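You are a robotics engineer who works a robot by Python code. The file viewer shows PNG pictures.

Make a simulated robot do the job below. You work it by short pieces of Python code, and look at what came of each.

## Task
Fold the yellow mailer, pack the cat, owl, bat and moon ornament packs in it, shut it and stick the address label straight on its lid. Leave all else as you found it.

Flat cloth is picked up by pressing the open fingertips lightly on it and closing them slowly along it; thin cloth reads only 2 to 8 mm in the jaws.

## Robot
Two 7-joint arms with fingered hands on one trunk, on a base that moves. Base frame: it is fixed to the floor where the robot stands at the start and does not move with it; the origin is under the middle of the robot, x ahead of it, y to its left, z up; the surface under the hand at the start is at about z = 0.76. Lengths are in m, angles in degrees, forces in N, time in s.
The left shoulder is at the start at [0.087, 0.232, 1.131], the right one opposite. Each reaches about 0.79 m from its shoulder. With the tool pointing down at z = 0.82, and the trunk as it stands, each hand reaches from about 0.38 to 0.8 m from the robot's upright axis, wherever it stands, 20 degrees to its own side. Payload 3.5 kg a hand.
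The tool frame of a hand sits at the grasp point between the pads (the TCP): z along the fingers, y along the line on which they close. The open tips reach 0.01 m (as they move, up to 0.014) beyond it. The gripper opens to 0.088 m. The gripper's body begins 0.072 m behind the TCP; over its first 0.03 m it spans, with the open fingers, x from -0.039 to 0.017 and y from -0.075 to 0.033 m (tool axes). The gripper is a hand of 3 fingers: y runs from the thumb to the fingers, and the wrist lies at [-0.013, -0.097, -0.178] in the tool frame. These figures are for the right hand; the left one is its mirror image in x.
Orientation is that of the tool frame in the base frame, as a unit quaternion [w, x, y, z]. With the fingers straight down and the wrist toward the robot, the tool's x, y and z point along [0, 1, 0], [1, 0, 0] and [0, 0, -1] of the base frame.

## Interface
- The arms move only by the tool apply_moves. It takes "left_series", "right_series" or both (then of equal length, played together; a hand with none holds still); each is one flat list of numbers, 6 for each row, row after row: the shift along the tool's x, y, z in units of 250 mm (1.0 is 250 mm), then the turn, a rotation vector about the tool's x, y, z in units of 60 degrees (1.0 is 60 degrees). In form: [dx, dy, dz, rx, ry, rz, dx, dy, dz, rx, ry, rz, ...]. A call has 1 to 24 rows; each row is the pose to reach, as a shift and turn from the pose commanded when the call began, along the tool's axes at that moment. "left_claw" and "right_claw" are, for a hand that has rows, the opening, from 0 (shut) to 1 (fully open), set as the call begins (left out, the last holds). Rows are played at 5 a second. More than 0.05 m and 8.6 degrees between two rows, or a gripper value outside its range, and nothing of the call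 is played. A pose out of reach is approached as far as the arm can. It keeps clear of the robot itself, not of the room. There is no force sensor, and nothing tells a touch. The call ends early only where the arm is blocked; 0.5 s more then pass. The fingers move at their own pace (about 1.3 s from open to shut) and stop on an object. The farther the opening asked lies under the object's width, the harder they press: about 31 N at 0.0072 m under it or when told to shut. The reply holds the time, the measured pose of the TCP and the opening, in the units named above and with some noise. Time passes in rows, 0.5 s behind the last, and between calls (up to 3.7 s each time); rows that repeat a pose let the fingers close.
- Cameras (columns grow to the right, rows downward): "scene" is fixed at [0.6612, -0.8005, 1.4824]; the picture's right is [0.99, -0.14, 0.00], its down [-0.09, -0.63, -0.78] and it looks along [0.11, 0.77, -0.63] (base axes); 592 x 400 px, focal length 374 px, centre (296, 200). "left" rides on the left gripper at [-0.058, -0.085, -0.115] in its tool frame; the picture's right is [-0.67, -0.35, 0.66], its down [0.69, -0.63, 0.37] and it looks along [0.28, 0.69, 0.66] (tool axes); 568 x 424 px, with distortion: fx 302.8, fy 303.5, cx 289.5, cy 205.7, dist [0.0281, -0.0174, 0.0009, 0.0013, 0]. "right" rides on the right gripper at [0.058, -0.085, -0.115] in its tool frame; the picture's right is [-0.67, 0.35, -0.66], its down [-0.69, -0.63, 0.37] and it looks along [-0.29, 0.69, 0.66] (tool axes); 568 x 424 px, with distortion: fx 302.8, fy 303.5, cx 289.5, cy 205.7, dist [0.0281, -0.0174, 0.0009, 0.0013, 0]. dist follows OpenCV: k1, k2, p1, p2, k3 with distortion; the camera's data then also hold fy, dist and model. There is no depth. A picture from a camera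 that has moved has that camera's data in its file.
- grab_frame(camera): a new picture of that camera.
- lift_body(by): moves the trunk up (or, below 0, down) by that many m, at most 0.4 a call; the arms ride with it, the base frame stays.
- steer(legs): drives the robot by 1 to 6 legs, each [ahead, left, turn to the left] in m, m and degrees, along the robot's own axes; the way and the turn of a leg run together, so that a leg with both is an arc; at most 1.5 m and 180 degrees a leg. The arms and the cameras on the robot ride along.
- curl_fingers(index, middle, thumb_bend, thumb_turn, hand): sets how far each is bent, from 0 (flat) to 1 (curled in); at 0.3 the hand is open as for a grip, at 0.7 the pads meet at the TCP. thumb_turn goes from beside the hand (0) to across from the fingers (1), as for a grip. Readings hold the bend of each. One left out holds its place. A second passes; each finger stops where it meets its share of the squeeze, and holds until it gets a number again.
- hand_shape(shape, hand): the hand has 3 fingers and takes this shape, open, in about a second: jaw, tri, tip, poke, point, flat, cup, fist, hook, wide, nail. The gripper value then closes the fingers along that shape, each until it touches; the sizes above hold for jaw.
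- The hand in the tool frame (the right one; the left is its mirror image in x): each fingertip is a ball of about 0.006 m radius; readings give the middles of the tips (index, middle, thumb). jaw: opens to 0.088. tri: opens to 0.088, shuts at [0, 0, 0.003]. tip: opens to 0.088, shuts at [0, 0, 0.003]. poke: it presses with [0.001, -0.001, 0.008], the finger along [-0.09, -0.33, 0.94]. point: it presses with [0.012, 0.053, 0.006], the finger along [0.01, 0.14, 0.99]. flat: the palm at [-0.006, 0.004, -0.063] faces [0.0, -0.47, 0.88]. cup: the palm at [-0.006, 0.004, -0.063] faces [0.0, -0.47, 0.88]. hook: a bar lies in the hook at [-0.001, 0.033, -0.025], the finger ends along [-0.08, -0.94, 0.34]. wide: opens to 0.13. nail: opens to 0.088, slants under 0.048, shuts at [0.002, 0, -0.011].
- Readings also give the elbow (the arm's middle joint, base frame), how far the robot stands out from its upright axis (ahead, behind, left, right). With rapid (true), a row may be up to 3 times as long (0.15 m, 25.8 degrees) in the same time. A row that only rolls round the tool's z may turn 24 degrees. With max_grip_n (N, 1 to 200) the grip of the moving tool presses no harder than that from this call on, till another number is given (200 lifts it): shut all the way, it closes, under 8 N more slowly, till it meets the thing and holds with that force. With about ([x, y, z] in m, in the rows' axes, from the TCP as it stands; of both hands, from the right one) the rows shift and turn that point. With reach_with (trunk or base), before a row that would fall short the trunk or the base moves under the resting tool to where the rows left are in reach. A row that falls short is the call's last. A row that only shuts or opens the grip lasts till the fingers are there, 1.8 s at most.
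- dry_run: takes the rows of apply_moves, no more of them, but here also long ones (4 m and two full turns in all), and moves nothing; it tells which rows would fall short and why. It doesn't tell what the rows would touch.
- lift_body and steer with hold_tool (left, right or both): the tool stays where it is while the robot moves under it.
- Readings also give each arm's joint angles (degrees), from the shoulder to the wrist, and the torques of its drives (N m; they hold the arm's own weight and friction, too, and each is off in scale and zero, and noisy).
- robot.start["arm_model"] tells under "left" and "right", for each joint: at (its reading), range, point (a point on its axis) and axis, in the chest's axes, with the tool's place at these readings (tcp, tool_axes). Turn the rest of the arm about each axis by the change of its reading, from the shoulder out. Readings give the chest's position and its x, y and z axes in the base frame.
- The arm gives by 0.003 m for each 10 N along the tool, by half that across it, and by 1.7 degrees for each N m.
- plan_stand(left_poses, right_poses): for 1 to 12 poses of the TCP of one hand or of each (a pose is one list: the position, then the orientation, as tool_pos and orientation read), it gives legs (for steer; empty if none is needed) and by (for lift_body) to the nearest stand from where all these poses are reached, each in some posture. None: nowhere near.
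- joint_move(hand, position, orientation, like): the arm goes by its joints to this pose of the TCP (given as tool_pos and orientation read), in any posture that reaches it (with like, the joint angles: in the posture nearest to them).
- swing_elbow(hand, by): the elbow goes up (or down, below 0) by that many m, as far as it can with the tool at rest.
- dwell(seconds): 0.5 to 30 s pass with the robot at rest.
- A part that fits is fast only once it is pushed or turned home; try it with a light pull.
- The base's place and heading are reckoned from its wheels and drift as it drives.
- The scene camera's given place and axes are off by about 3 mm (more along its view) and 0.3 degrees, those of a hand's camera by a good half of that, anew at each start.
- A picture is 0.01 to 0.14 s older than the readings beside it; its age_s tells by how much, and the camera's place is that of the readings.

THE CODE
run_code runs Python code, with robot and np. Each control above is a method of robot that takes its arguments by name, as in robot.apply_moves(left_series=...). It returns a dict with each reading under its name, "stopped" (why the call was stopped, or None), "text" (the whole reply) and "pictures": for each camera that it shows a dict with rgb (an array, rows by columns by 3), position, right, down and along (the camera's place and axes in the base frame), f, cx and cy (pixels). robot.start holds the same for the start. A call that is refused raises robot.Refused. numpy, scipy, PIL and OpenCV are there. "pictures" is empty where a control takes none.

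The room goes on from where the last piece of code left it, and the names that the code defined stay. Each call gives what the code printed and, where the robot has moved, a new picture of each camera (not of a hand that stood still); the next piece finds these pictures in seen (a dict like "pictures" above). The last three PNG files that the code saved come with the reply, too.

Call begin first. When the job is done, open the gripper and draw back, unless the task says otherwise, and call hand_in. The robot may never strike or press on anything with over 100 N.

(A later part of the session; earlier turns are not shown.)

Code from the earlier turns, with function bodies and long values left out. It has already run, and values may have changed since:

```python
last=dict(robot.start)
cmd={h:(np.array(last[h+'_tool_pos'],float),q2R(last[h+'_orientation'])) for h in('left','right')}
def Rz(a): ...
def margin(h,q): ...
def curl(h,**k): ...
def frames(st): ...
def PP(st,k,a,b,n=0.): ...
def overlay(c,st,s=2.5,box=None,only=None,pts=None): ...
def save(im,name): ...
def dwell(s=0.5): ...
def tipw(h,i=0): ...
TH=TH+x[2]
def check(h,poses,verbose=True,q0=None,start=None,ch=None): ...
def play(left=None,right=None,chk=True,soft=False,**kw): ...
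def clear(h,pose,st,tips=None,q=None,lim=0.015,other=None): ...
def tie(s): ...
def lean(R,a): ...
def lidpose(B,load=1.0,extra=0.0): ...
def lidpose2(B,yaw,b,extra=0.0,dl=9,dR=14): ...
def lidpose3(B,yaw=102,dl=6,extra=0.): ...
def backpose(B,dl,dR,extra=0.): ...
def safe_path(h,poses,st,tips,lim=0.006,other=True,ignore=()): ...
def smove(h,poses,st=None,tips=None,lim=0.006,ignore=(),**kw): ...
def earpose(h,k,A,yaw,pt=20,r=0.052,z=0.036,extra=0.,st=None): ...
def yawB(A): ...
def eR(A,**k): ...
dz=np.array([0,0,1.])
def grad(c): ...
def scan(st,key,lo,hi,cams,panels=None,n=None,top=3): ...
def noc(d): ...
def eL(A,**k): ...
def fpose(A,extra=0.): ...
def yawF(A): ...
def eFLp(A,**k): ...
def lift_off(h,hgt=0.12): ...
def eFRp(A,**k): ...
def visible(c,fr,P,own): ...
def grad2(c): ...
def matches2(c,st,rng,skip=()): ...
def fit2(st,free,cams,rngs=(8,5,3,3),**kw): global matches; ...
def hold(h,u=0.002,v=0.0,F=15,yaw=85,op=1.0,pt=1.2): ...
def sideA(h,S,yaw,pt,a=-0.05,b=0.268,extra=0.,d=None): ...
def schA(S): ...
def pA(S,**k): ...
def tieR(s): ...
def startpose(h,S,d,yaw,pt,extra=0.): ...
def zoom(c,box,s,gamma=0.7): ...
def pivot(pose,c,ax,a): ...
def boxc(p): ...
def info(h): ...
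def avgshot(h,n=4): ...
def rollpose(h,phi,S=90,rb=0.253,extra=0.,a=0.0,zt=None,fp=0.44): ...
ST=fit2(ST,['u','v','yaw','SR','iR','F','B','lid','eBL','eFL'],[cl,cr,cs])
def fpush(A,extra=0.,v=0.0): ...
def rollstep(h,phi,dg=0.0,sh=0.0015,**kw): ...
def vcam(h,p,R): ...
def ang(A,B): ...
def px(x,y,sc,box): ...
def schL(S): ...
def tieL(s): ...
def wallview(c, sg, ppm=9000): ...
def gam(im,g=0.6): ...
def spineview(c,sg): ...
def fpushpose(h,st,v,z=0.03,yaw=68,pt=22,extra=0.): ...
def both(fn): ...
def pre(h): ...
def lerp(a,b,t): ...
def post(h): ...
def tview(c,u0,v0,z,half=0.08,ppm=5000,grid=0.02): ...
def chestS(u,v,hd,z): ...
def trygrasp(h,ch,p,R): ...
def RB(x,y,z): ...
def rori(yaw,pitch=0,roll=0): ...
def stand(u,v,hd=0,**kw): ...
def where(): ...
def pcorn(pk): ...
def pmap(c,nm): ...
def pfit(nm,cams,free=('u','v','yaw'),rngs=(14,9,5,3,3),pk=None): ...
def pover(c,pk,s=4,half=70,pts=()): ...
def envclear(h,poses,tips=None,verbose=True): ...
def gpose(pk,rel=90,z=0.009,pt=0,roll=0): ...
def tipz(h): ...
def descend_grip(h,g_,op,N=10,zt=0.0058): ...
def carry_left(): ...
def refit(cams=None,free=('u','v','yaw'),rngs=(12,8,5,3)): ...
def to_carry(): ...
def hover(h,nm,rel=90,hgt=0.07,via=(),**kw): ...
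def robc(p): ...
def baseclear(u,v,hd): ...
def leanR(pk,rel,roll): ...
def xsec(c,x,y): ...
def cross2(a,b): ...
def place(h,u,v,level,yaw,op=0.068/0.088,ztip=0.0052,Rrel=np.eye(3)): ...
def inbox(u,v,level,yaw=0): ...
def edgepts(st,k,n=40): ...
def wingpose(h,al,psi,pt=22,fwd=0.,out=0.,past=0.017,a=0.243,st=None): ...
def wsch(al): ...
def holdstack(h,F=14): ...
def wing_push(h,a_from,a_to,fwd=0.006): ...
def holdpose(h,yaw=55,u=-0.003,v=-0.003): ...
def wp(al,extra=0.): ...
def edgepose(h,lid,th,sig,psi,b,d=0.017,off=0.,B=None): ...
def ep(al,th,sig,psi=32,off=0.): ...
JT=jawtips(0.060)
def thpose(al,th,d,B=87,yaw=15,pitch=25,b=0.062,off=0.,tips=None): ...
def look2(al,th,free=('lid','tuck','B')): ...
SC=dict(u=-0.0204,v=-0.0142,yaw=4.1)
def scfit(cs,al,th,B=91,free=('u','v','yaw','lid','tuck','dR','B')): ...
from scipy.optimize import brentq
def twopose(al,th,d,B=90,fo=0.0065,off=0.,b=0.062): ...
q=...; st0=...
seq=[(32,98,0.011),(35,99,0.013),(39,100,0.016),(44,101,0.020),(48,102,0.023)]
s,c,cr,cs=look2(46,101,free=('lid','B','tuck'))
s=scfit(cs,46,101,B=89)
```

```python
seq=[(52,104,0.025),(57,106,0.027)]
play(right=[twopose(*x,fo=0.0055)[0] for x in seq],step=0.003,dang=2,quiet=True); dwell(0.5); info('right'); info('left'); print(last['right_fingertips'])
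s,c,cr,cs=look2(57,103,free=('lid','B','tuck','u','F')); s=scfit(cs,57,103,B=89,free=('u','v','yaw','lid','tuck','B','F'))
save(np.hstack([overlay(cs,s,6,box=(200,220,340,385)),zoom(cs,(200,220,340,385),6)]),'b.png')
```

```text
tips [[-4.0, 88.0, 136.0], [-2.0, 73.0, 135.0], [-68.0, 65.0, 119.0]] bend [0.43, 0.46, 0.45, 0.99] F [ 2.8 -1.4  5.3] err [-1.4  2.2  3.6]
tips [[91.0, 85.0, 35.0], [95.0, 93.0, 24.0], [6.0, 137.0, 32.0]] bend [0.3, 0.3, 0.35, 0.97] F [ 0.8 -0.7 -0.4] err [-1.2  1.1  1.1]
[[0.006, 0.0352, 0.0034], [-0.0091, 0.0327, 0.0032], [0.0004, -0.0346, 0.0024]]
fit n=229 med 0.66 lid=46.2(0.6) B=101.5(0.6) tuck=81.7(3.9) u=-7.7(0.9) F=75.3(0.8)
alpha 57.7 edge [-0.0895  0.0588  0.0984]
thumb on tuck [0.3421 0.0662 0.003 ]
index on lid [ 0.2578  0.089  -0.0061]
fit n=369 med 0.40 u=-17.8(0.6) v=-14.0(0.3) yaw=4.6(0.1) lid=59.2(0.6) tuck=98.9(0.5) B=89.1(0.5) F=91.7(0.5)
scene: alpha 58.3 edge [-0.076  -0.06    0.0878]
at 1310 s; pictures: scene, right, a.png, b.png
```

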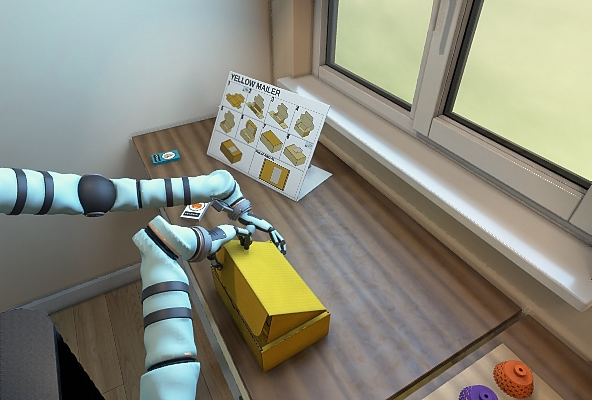

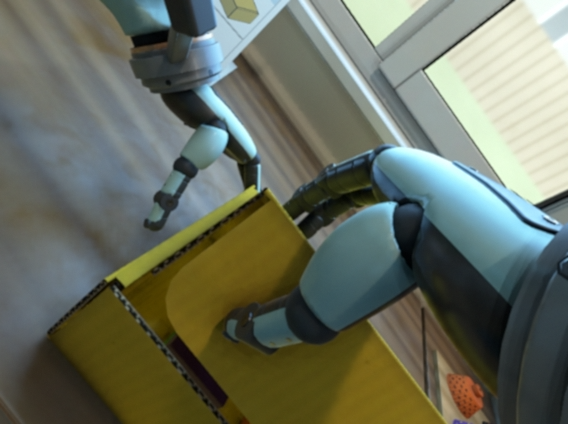

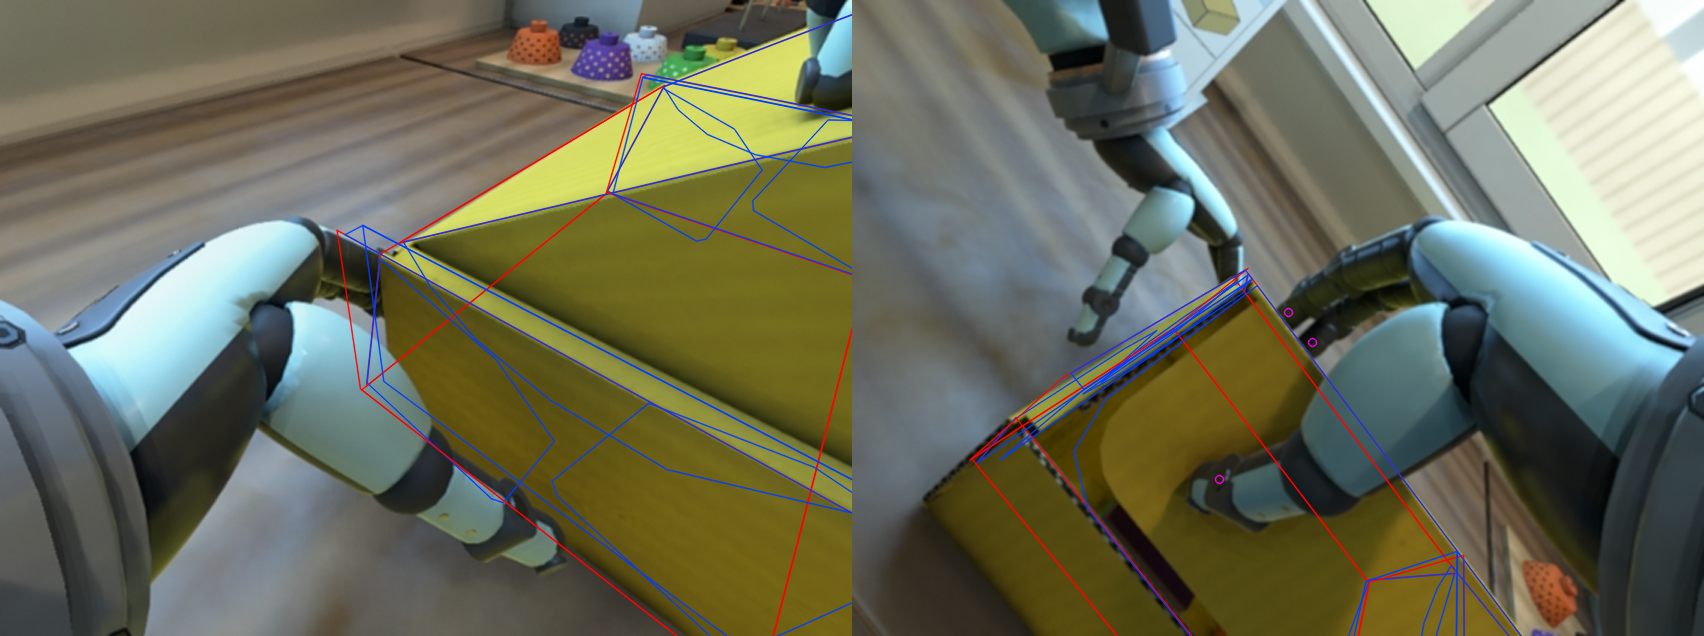

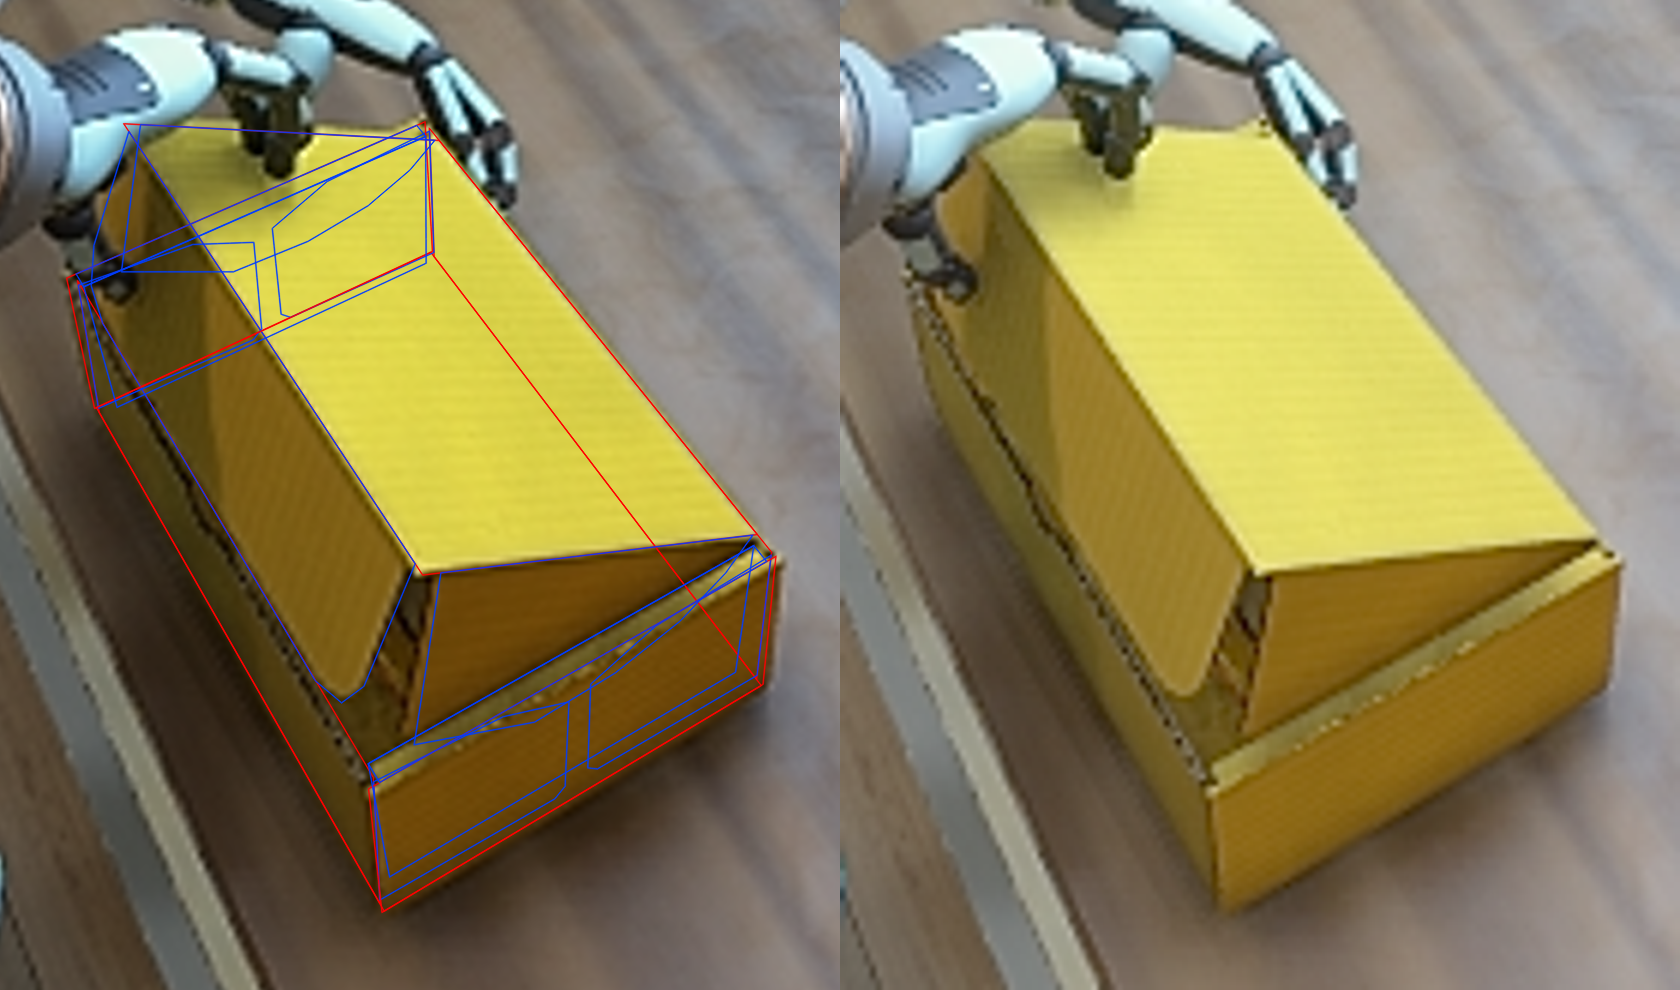

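```python
BU=Rz(TH+ST['yaw'])@np.array([1.,0,0]); BV=Rz(TH+ST['yaw'])@np.array([0,1.,0])
play(left=[(cmd['left'][0]-0.003*BU,cmd['left'][1])],right=[(cmd['right'][0]+0.003*BU-0.001*dz,cmd['right'][1])],step=0.002,quiet=True); dwell(0.5); info('right'); info('left')
def look3(al,th):
    c=avgshot('left',2); cr=avgshot('right',3); cs=avgshot('scene',4)
    s=fit2(dict(ST,B=89,F=91,lid=al+1,tuck=th,dL=90,dR=90),['u','v','yaw','lid','tuck'],[c,cr],rngs=(9,6,4,3))
    e=Rz(-(TH+s['yaw']))@(PP(s,'tuck',0.3718,0.06)-PP(s,'base',0,0)); print('hand: alpha %.1f'%(s['B']+s['lid']-90),'edge',e.round(4))
    s2=scfit(cs,al,th,B=89,free=('u','v','yaw','lid','tuck','B','F')); SC.update(u=s2['u'],v=s2['v'],yaw=s2['yaw'])
    save(np.hstack([overlay(c,s,1.5),overlay(cr,s,1.5,pts=[tipw('right',i) for i in range(3)])]),'a.png')
    save(np.hstack([overlay(cs,s2,6,box=(200,220,340,385)),zoom(cs,(200,220,340,385),6)]),'b.png'); return s,s2
SC.update(u=-0.019)
s,s2=look3(58,102)
```

```text
tips [[-2.0, 87.0, 133.0], [-0.0, 72.0, 133.0], [-66.0, 64.0, 117.0]] bend [0.43, 0.46, 0.45, 0.99] F [ 1.7 -2.1  5.1] err [-2.5  1.3  2.5]
tips [[89.0, 87.0, 35.0], [93.0, 94.0, 25.0], [4.0, 138.0, 32.0]] bend [0.32, 0.3, 0.35, 0.97] F [ 0.2 -0.5  0.1] err [-0.2  2.1  1.8]
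fit n=272 med 0.60 u=-21.0(0.2) v=-13.9(0.2) yaw=4.2(0.1) lid=59.7(0.1) tuck=82.9(2.2)
hand: alpha 58.7 edge [-0.0931  0.06    0.097 ]
fit n=358 med 0.43 u=-15.0(0.6) v=-14.1(0.3) yaw=4.6(0.1) lid=60.0(0.6) tuck=99.5(0.5) B=89.2(0.5) F=91.6(0.5)
scene: alpha 59.2 edge [-0.0755 -0.06    0.0853]
at 1314 s; pictures: scene, right, left, a.png, b.png
```

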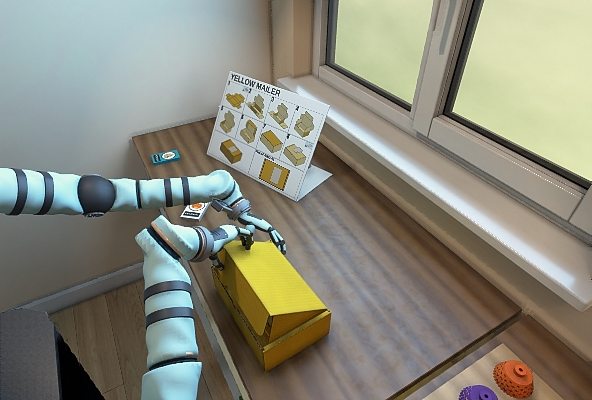

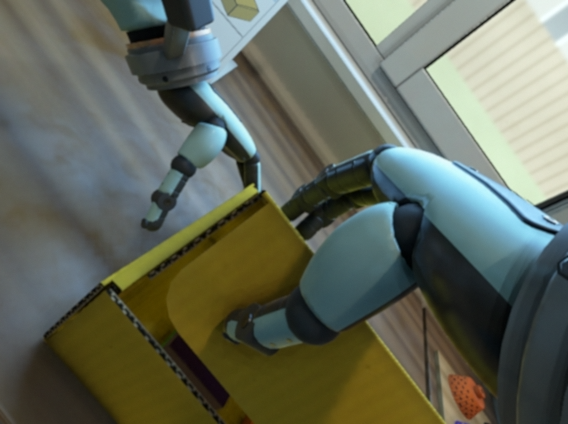

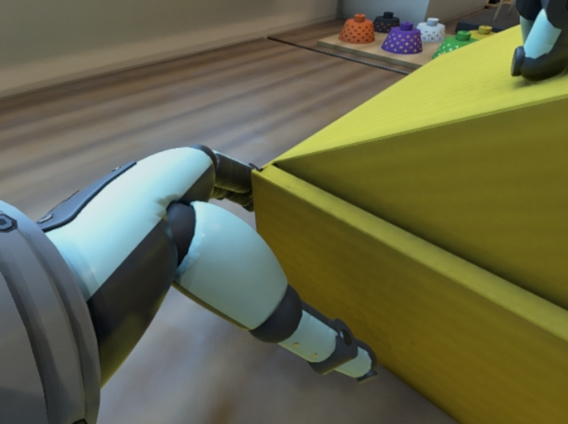

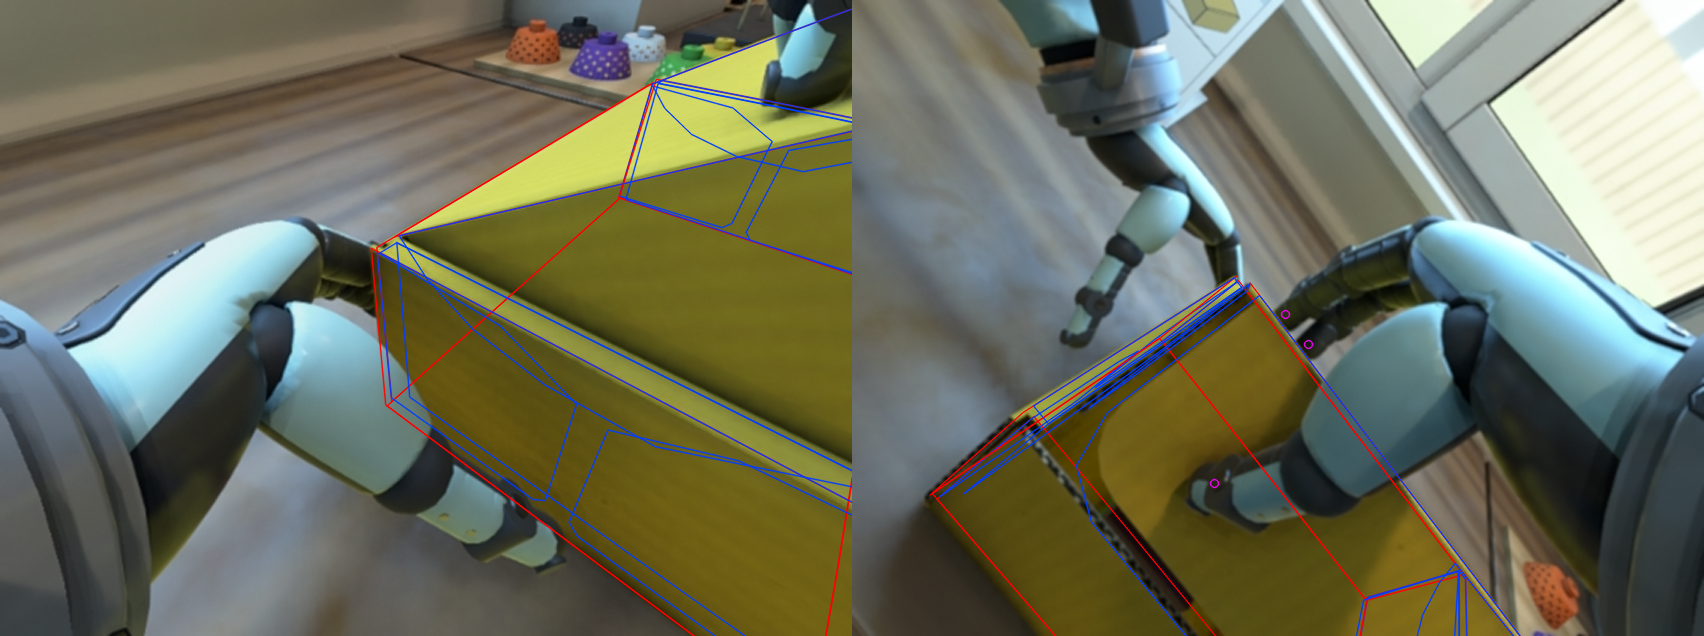

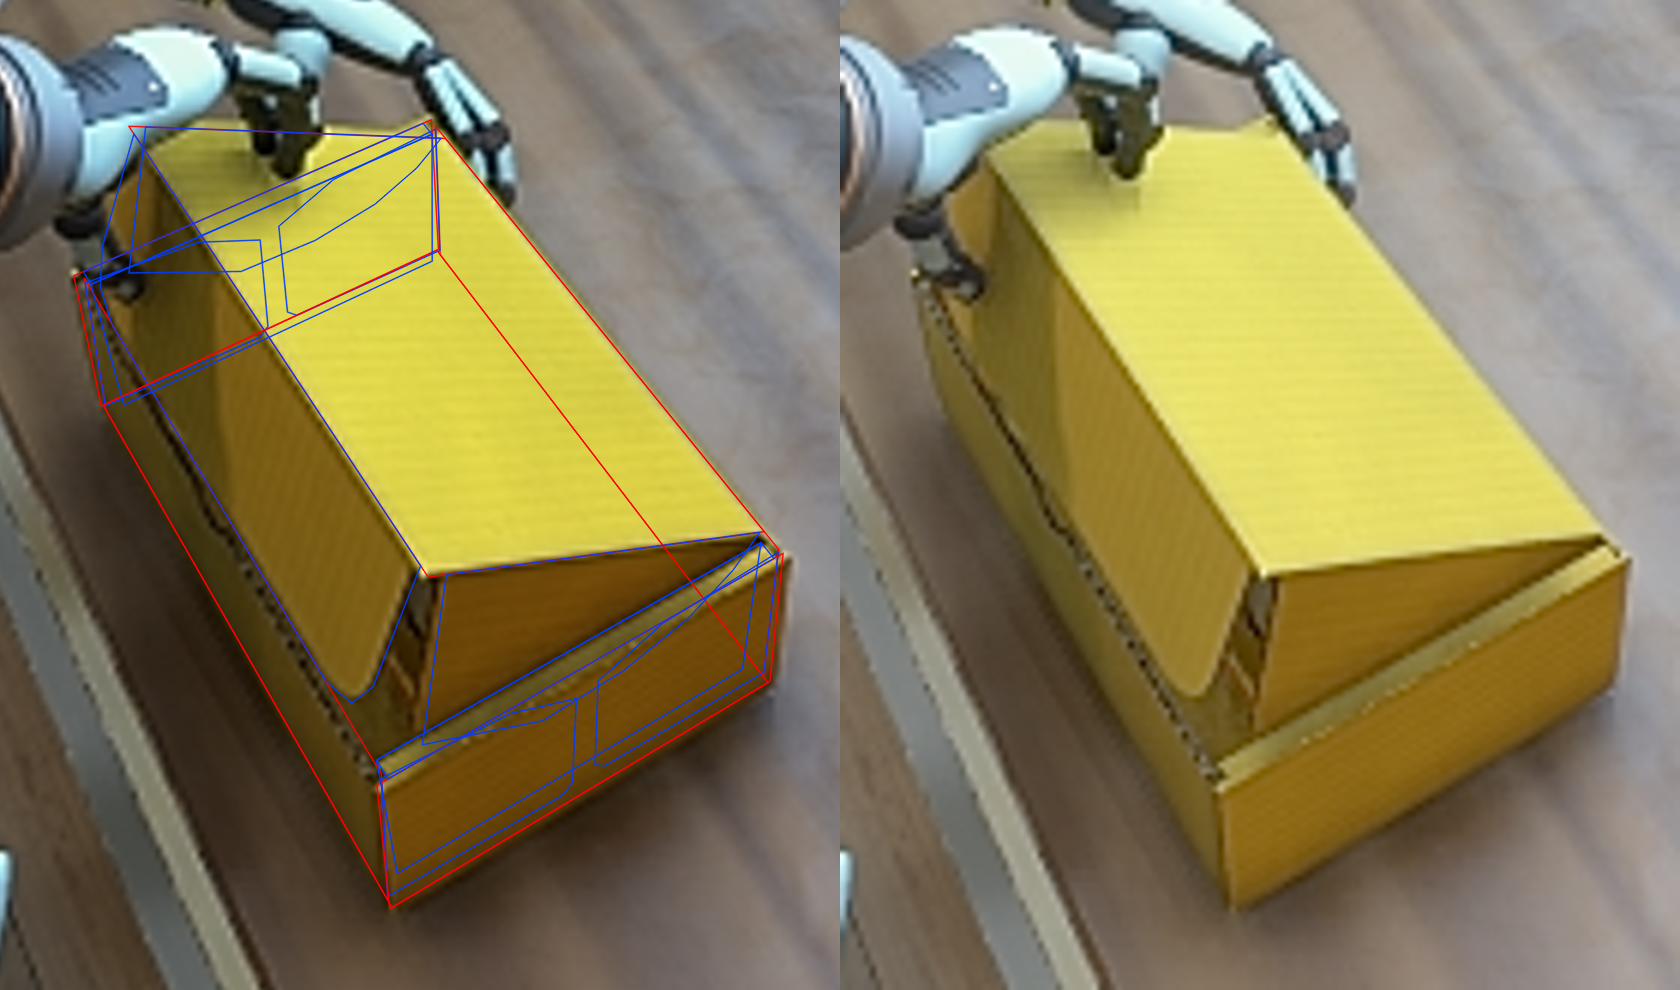

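```python
ST.update(u=-0.021,v=-0.0139,yaw=4.2)
play(left=[(cmd['left'][0]-0.005*BU,cmd['left'][1])],step=0.0015,quiet=True); dwell(0.5); info('right'); info('left')
s,s2=look3(59,102)
```

```text
tips [[-6.0, 92.0, 133.0], [-2.0, 78.0, 132.0], [-76.0, 70.0, 113.0]] bend [0.42, 0.43, 0.4, 0.99] F [ 2.7 -1.8  2.7] err [-1.1  2.9  0.6]
tips [[69.0, 93.0, 34.0], [83.0, 97.0, 25.0], [-6.0, 142.0, 32.0]] bend [0.38, 0.3, 0.35, 0.97] F [3.1 0.8 1.2] err [0.2 2.1 1.7]
fit n=257 med 0.34 u=-30.1(0.2) v=-13.9(0.1) yaw=6.5(0.1) lid=58.2(0.1) tuck=108.9(0.7)
hand: alpha 57.2 edge [-0.0637  0.06    0.0867]
fit n=377 med 0.42 u=-21.5(0.5) v=-15.1(0.3) yaw=6.6(0.1) lid=58.3(0.6) tuck=112.6(0.5) B=89.3(0.4) F=91.4(0.5)
scene: alpha 57.6 edge [-0.0596 -0.06    0.0849]
at 1319 s; pictures: scene, right, left, a.png, b.png
```

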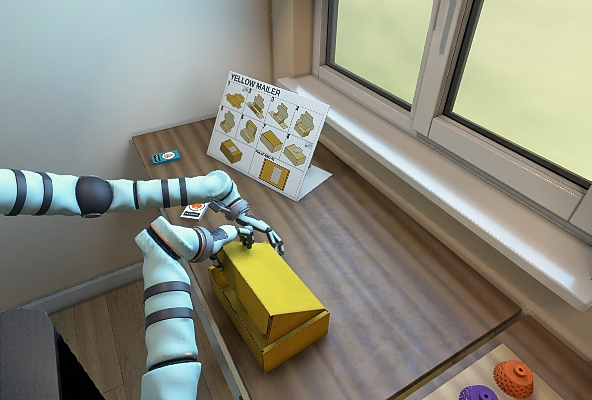

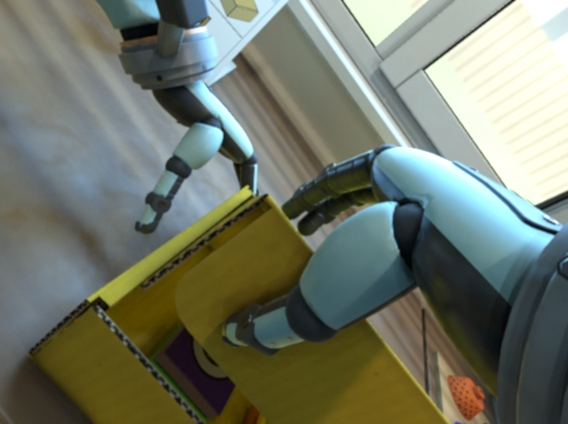

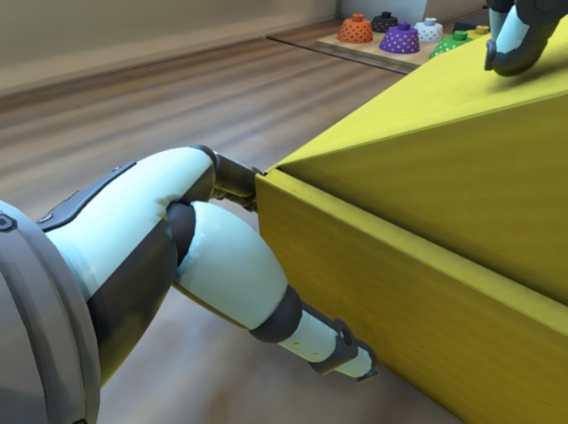

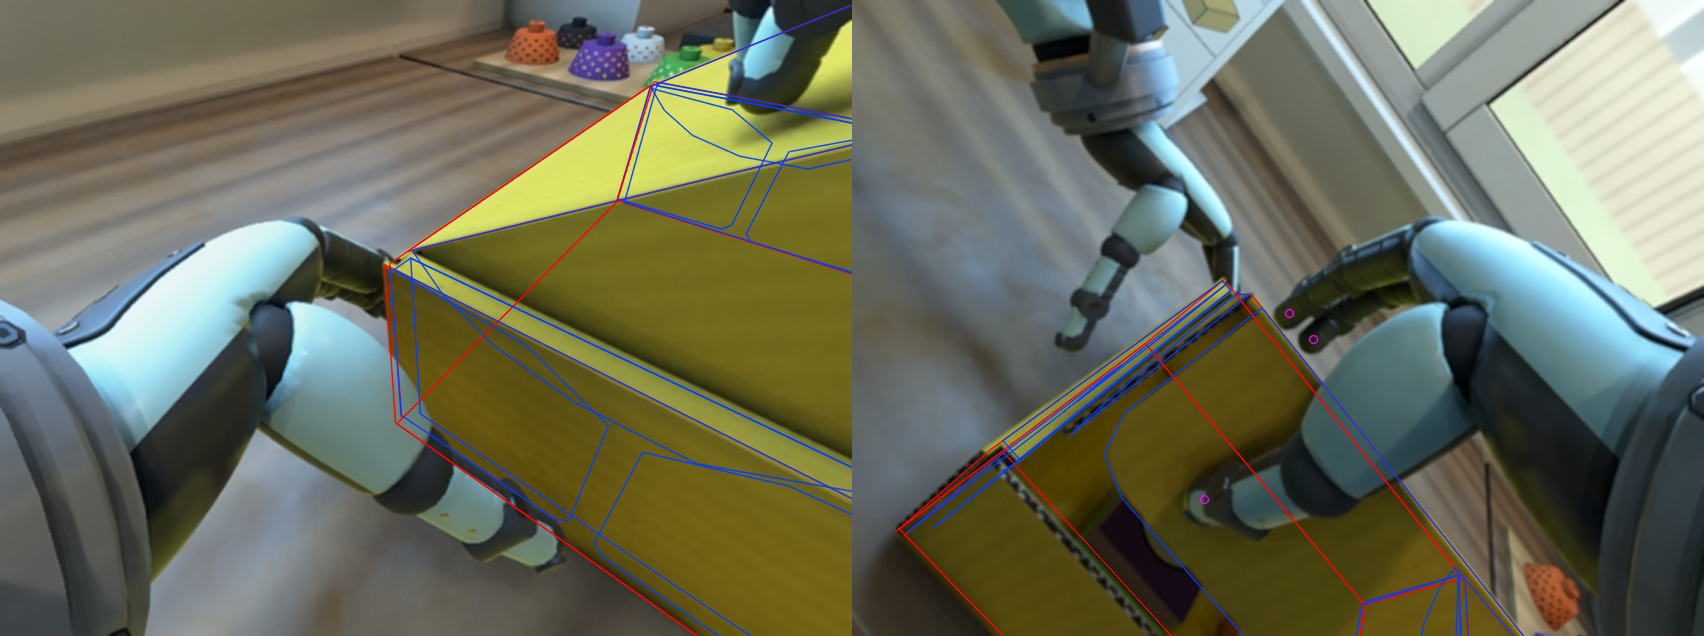

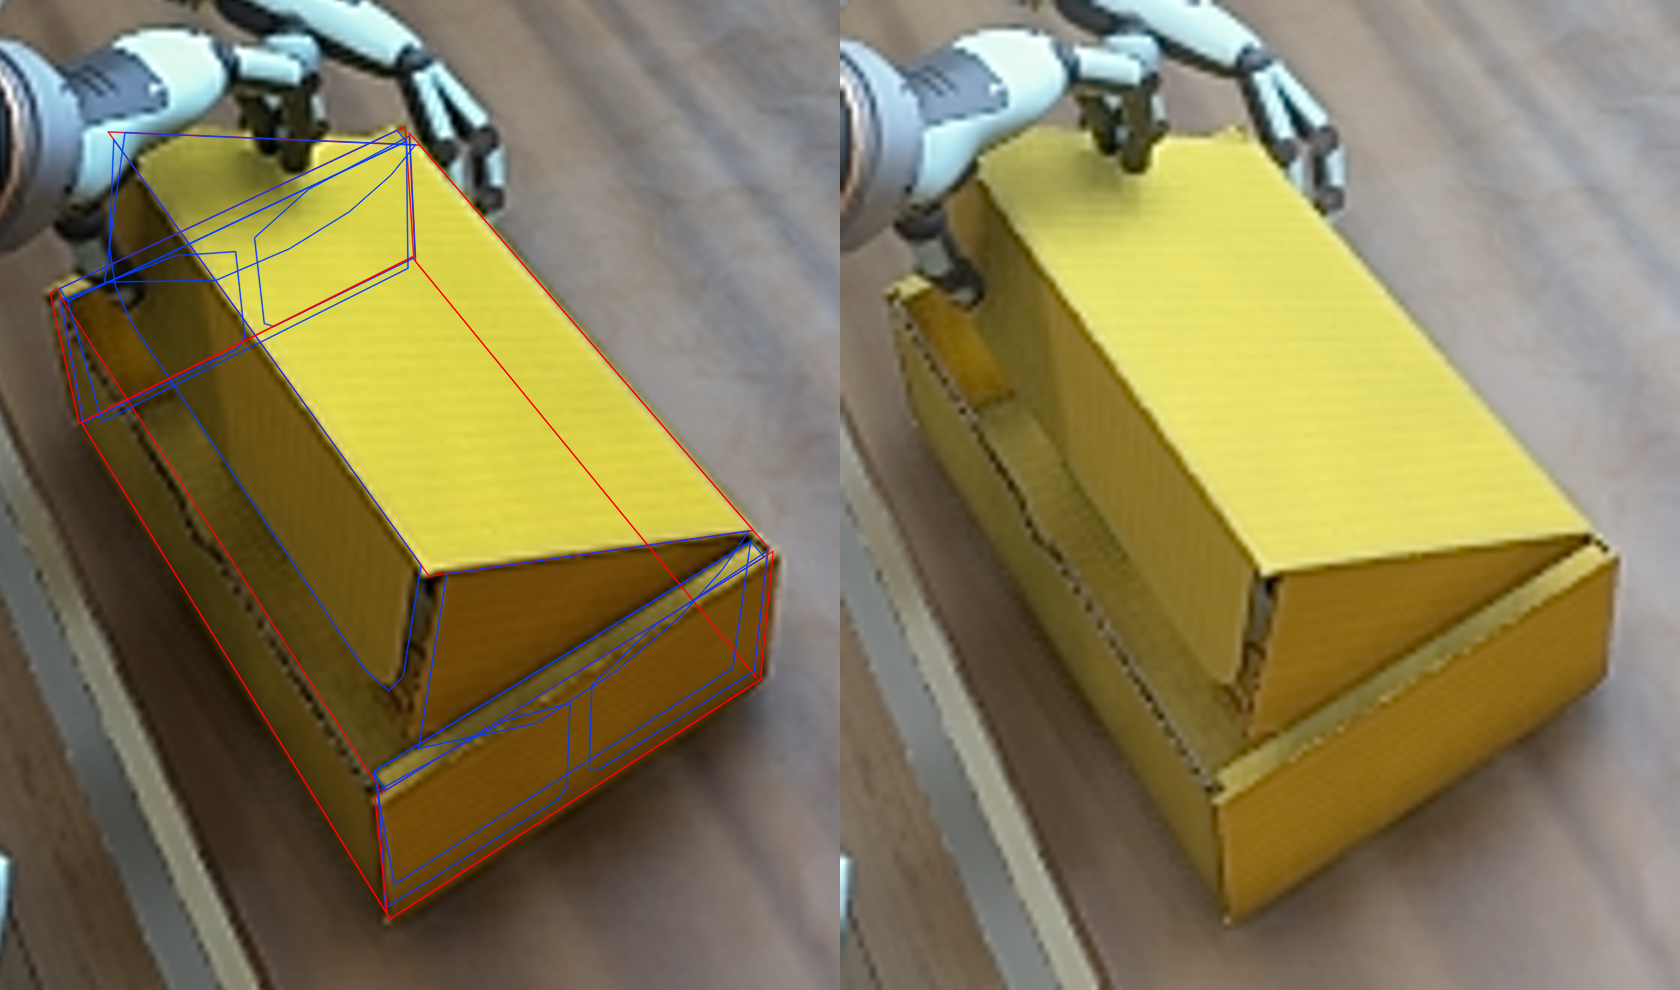

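```python
ST.update(u=-0.0301,v=-0.0139,yaw=6.5,F=91)
BU=Rz(TH+ST['yaw'])@np.array([1.,0,0]); BV=Rz(TH+ST['yaw'])@np.array([0,1.,0])
p,R=cmd['right']; print('thumb now',boxc(tipw('right',2)).round(4),'index',boxc(tipw('right',0)).round(4))
# straight down, 1.5 mm outward
play(right=[(p-0.008*dz-0.0015*BU,R),(p-0.018*dz-0.004*BU,R)],step=0.003,quiet=True); dwell(0.5); info('right'); info('left')
s,s2=look3(64,107)
```

```text
thumb now [-0.0641  0.0718  0.113 ] index [0.0064 0.091  0.1327]
tips [[2.0, 91.0, 117.0], [5.0, 77.0, 116.0], [-66.0, 72.0, 99.0]] bend [0.42, 0.42, 0.43, 0.99] F [ 1.8 -3.   7.3] err [-0.9  2.5  2.9]
tips [[82.0, 87.0, 33.0], [96.0, 92.0, 24.0], [8.0, 140.0, 31.0]] bend [0.37, 0.3, 0.35, 0.97] F [ 3.9 -0.3  0.3] err [-0.1  0.8  0.8]
fit n=273 med 0.76 u=-29.9(0.2) v=-15.2(0.2) yaw=6.5(0.1) lid=63.8(0.2) tuck=103.1(25.3)
hand: alpha 62.8 edge [-0.0712  0.06    0.0745]
fit n=364 med 0.38 u=-22.0(0.5) v=-15.0(0.3) yaw=7.0(0.1) lid=67.4(0.6) tuck=112.6(0.4) B=89.2(0.5) F=91.0(0.5)
scene: alpha 66.6 edge [-0.0592 -0.06    0.0633]
at 1325 s; pictures: scene, right, a.png, b.png
```

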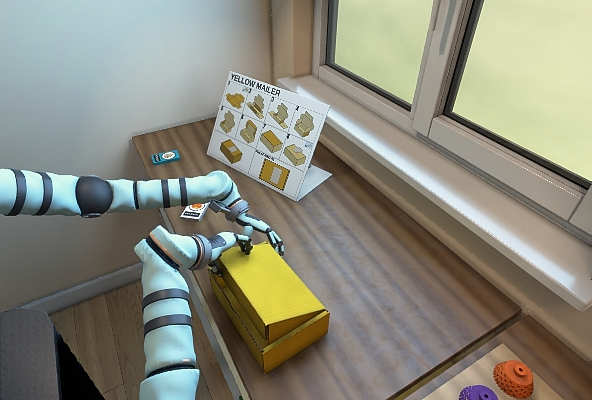

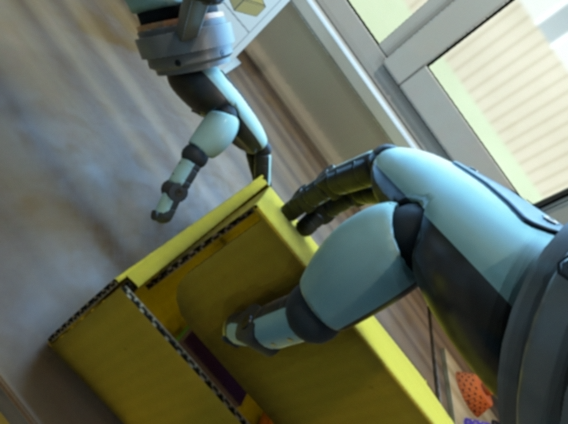

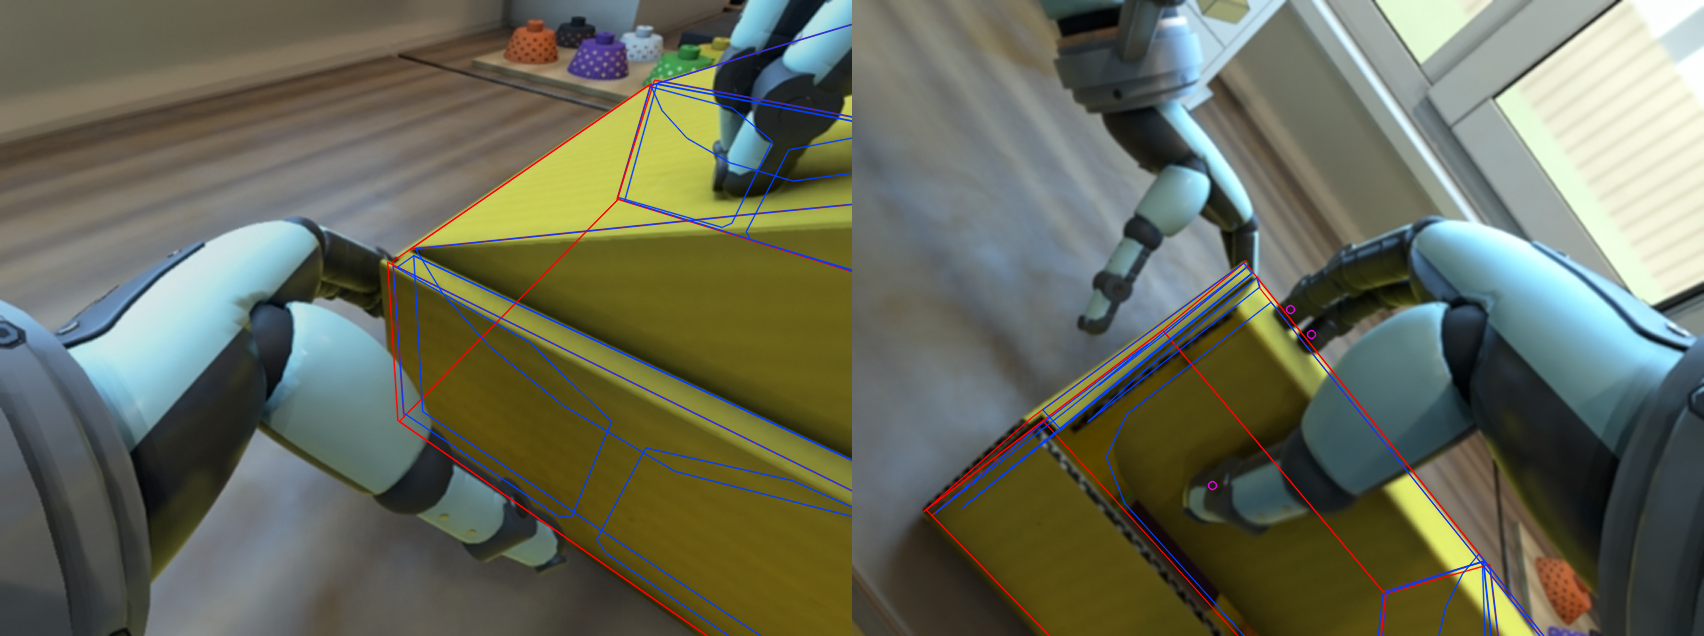

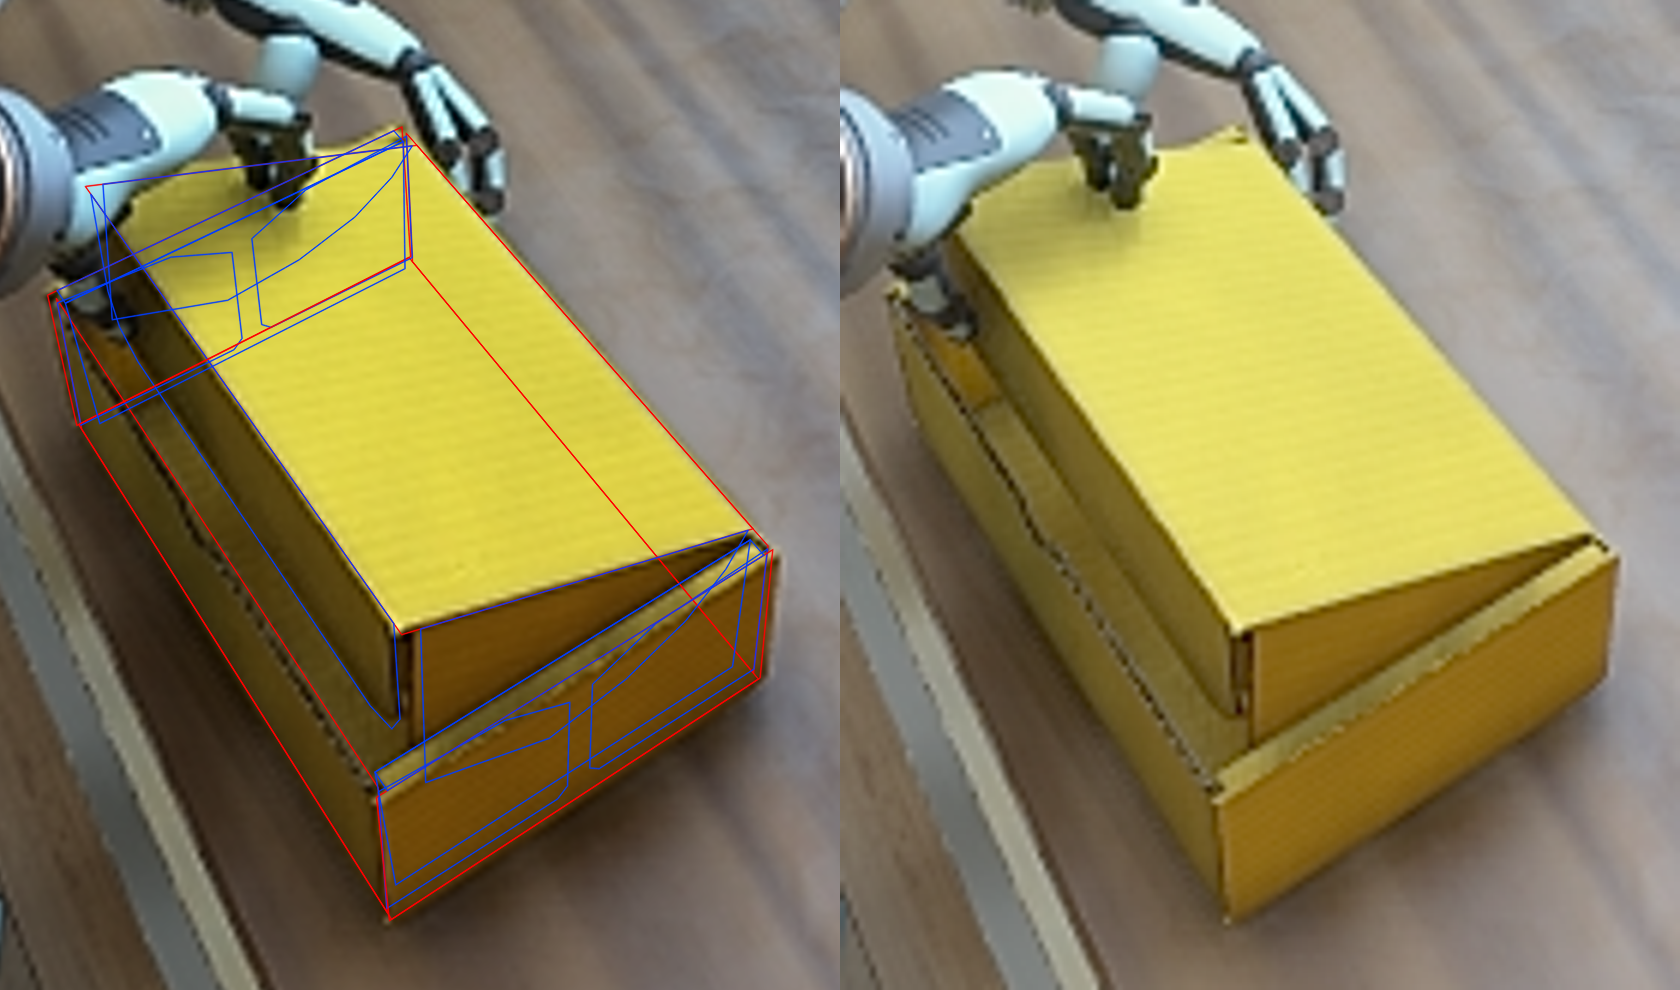

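```python
curl('right',thumb_bend=0.25); curl('right',thumb_bend=0.1); info('right'); print(last['right_fingertips'])
p,R=cmd['left']; play(left=[(p+0.018*BU,R),(p+0.02*BU+0.05*BV,R)],step=0.008,quiet=True); dwell(0.5); info('right'); info('left')
s,s2=look3(66,101)
```

```text
right [0.43, 0.43, 0.34, 1.0] [[0.005, 0.0355, 0.0023], [-0.0089, 0.0354, 0.0035], [-0.0055, -0.0524, 0.0004]] 0.0743
right [0.43, 0.43, 0.14, 0.99] [[0.005, 0.0355, 0.0023], [-0.0089, 0.0354, 0.0035], [-0.0043, -0.0607, -0.0031]] 0.0821
tips [[2.0, 90.0, 114.0], [5.0, 76.0, 113.0], [-89.0, 62.0, 94.0]] bend [0.43, 0.43, 0.14, 0.99] F [ 5.5 -1.5  1.4] err [-1.5  1.9 -0.4]
[[0.005, 0.0355, 0.0023], [-0.0089, 0.0354, 0.0035], [-0.0043, -0.0607, -0.0031]]
tips [[2.0, 90.0, 114.0], [5.0, 77.0, 113.0], [-90.0, 63.0, 94.0]] bend [0.43, 0.43, 0.11, 0.99] F [ 6.5 -0.9  0.8] err [-1.5  2.  -0.5]
tips [[109.0, 134.0, 34.0], [115.0, 140.0, 24.0], [28.0, 189.0, 32.0]] bend [0.3, 0.3, 0.35, 0.97] F [ 1.1 -1.5 -1.1] err [-0.8 -0.3  1.3]
fit n=322 med 0.68 u=-31.6(0.2) v=-14.0(0.2) yaw=7.9(0.1) lid=67.3(0.1) tuck=107.1(0.4)
hand: alpha 66.3 edge [-0.0658  0.06    0.0645]
fit n=383 med 0.37 u=-22.4(0.6) v=-16.0(0.3) yaw=7.6(0.1) lid=67.8(0.6) tuck=99.0(0.5) B=89.8(0.5) F=90.8(0.5)
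scene: alpha 67.6 edge [-0.0766 -0.06    0.0631]
at 1334 s; pictures: scene, right, left, a.png, b.png
```

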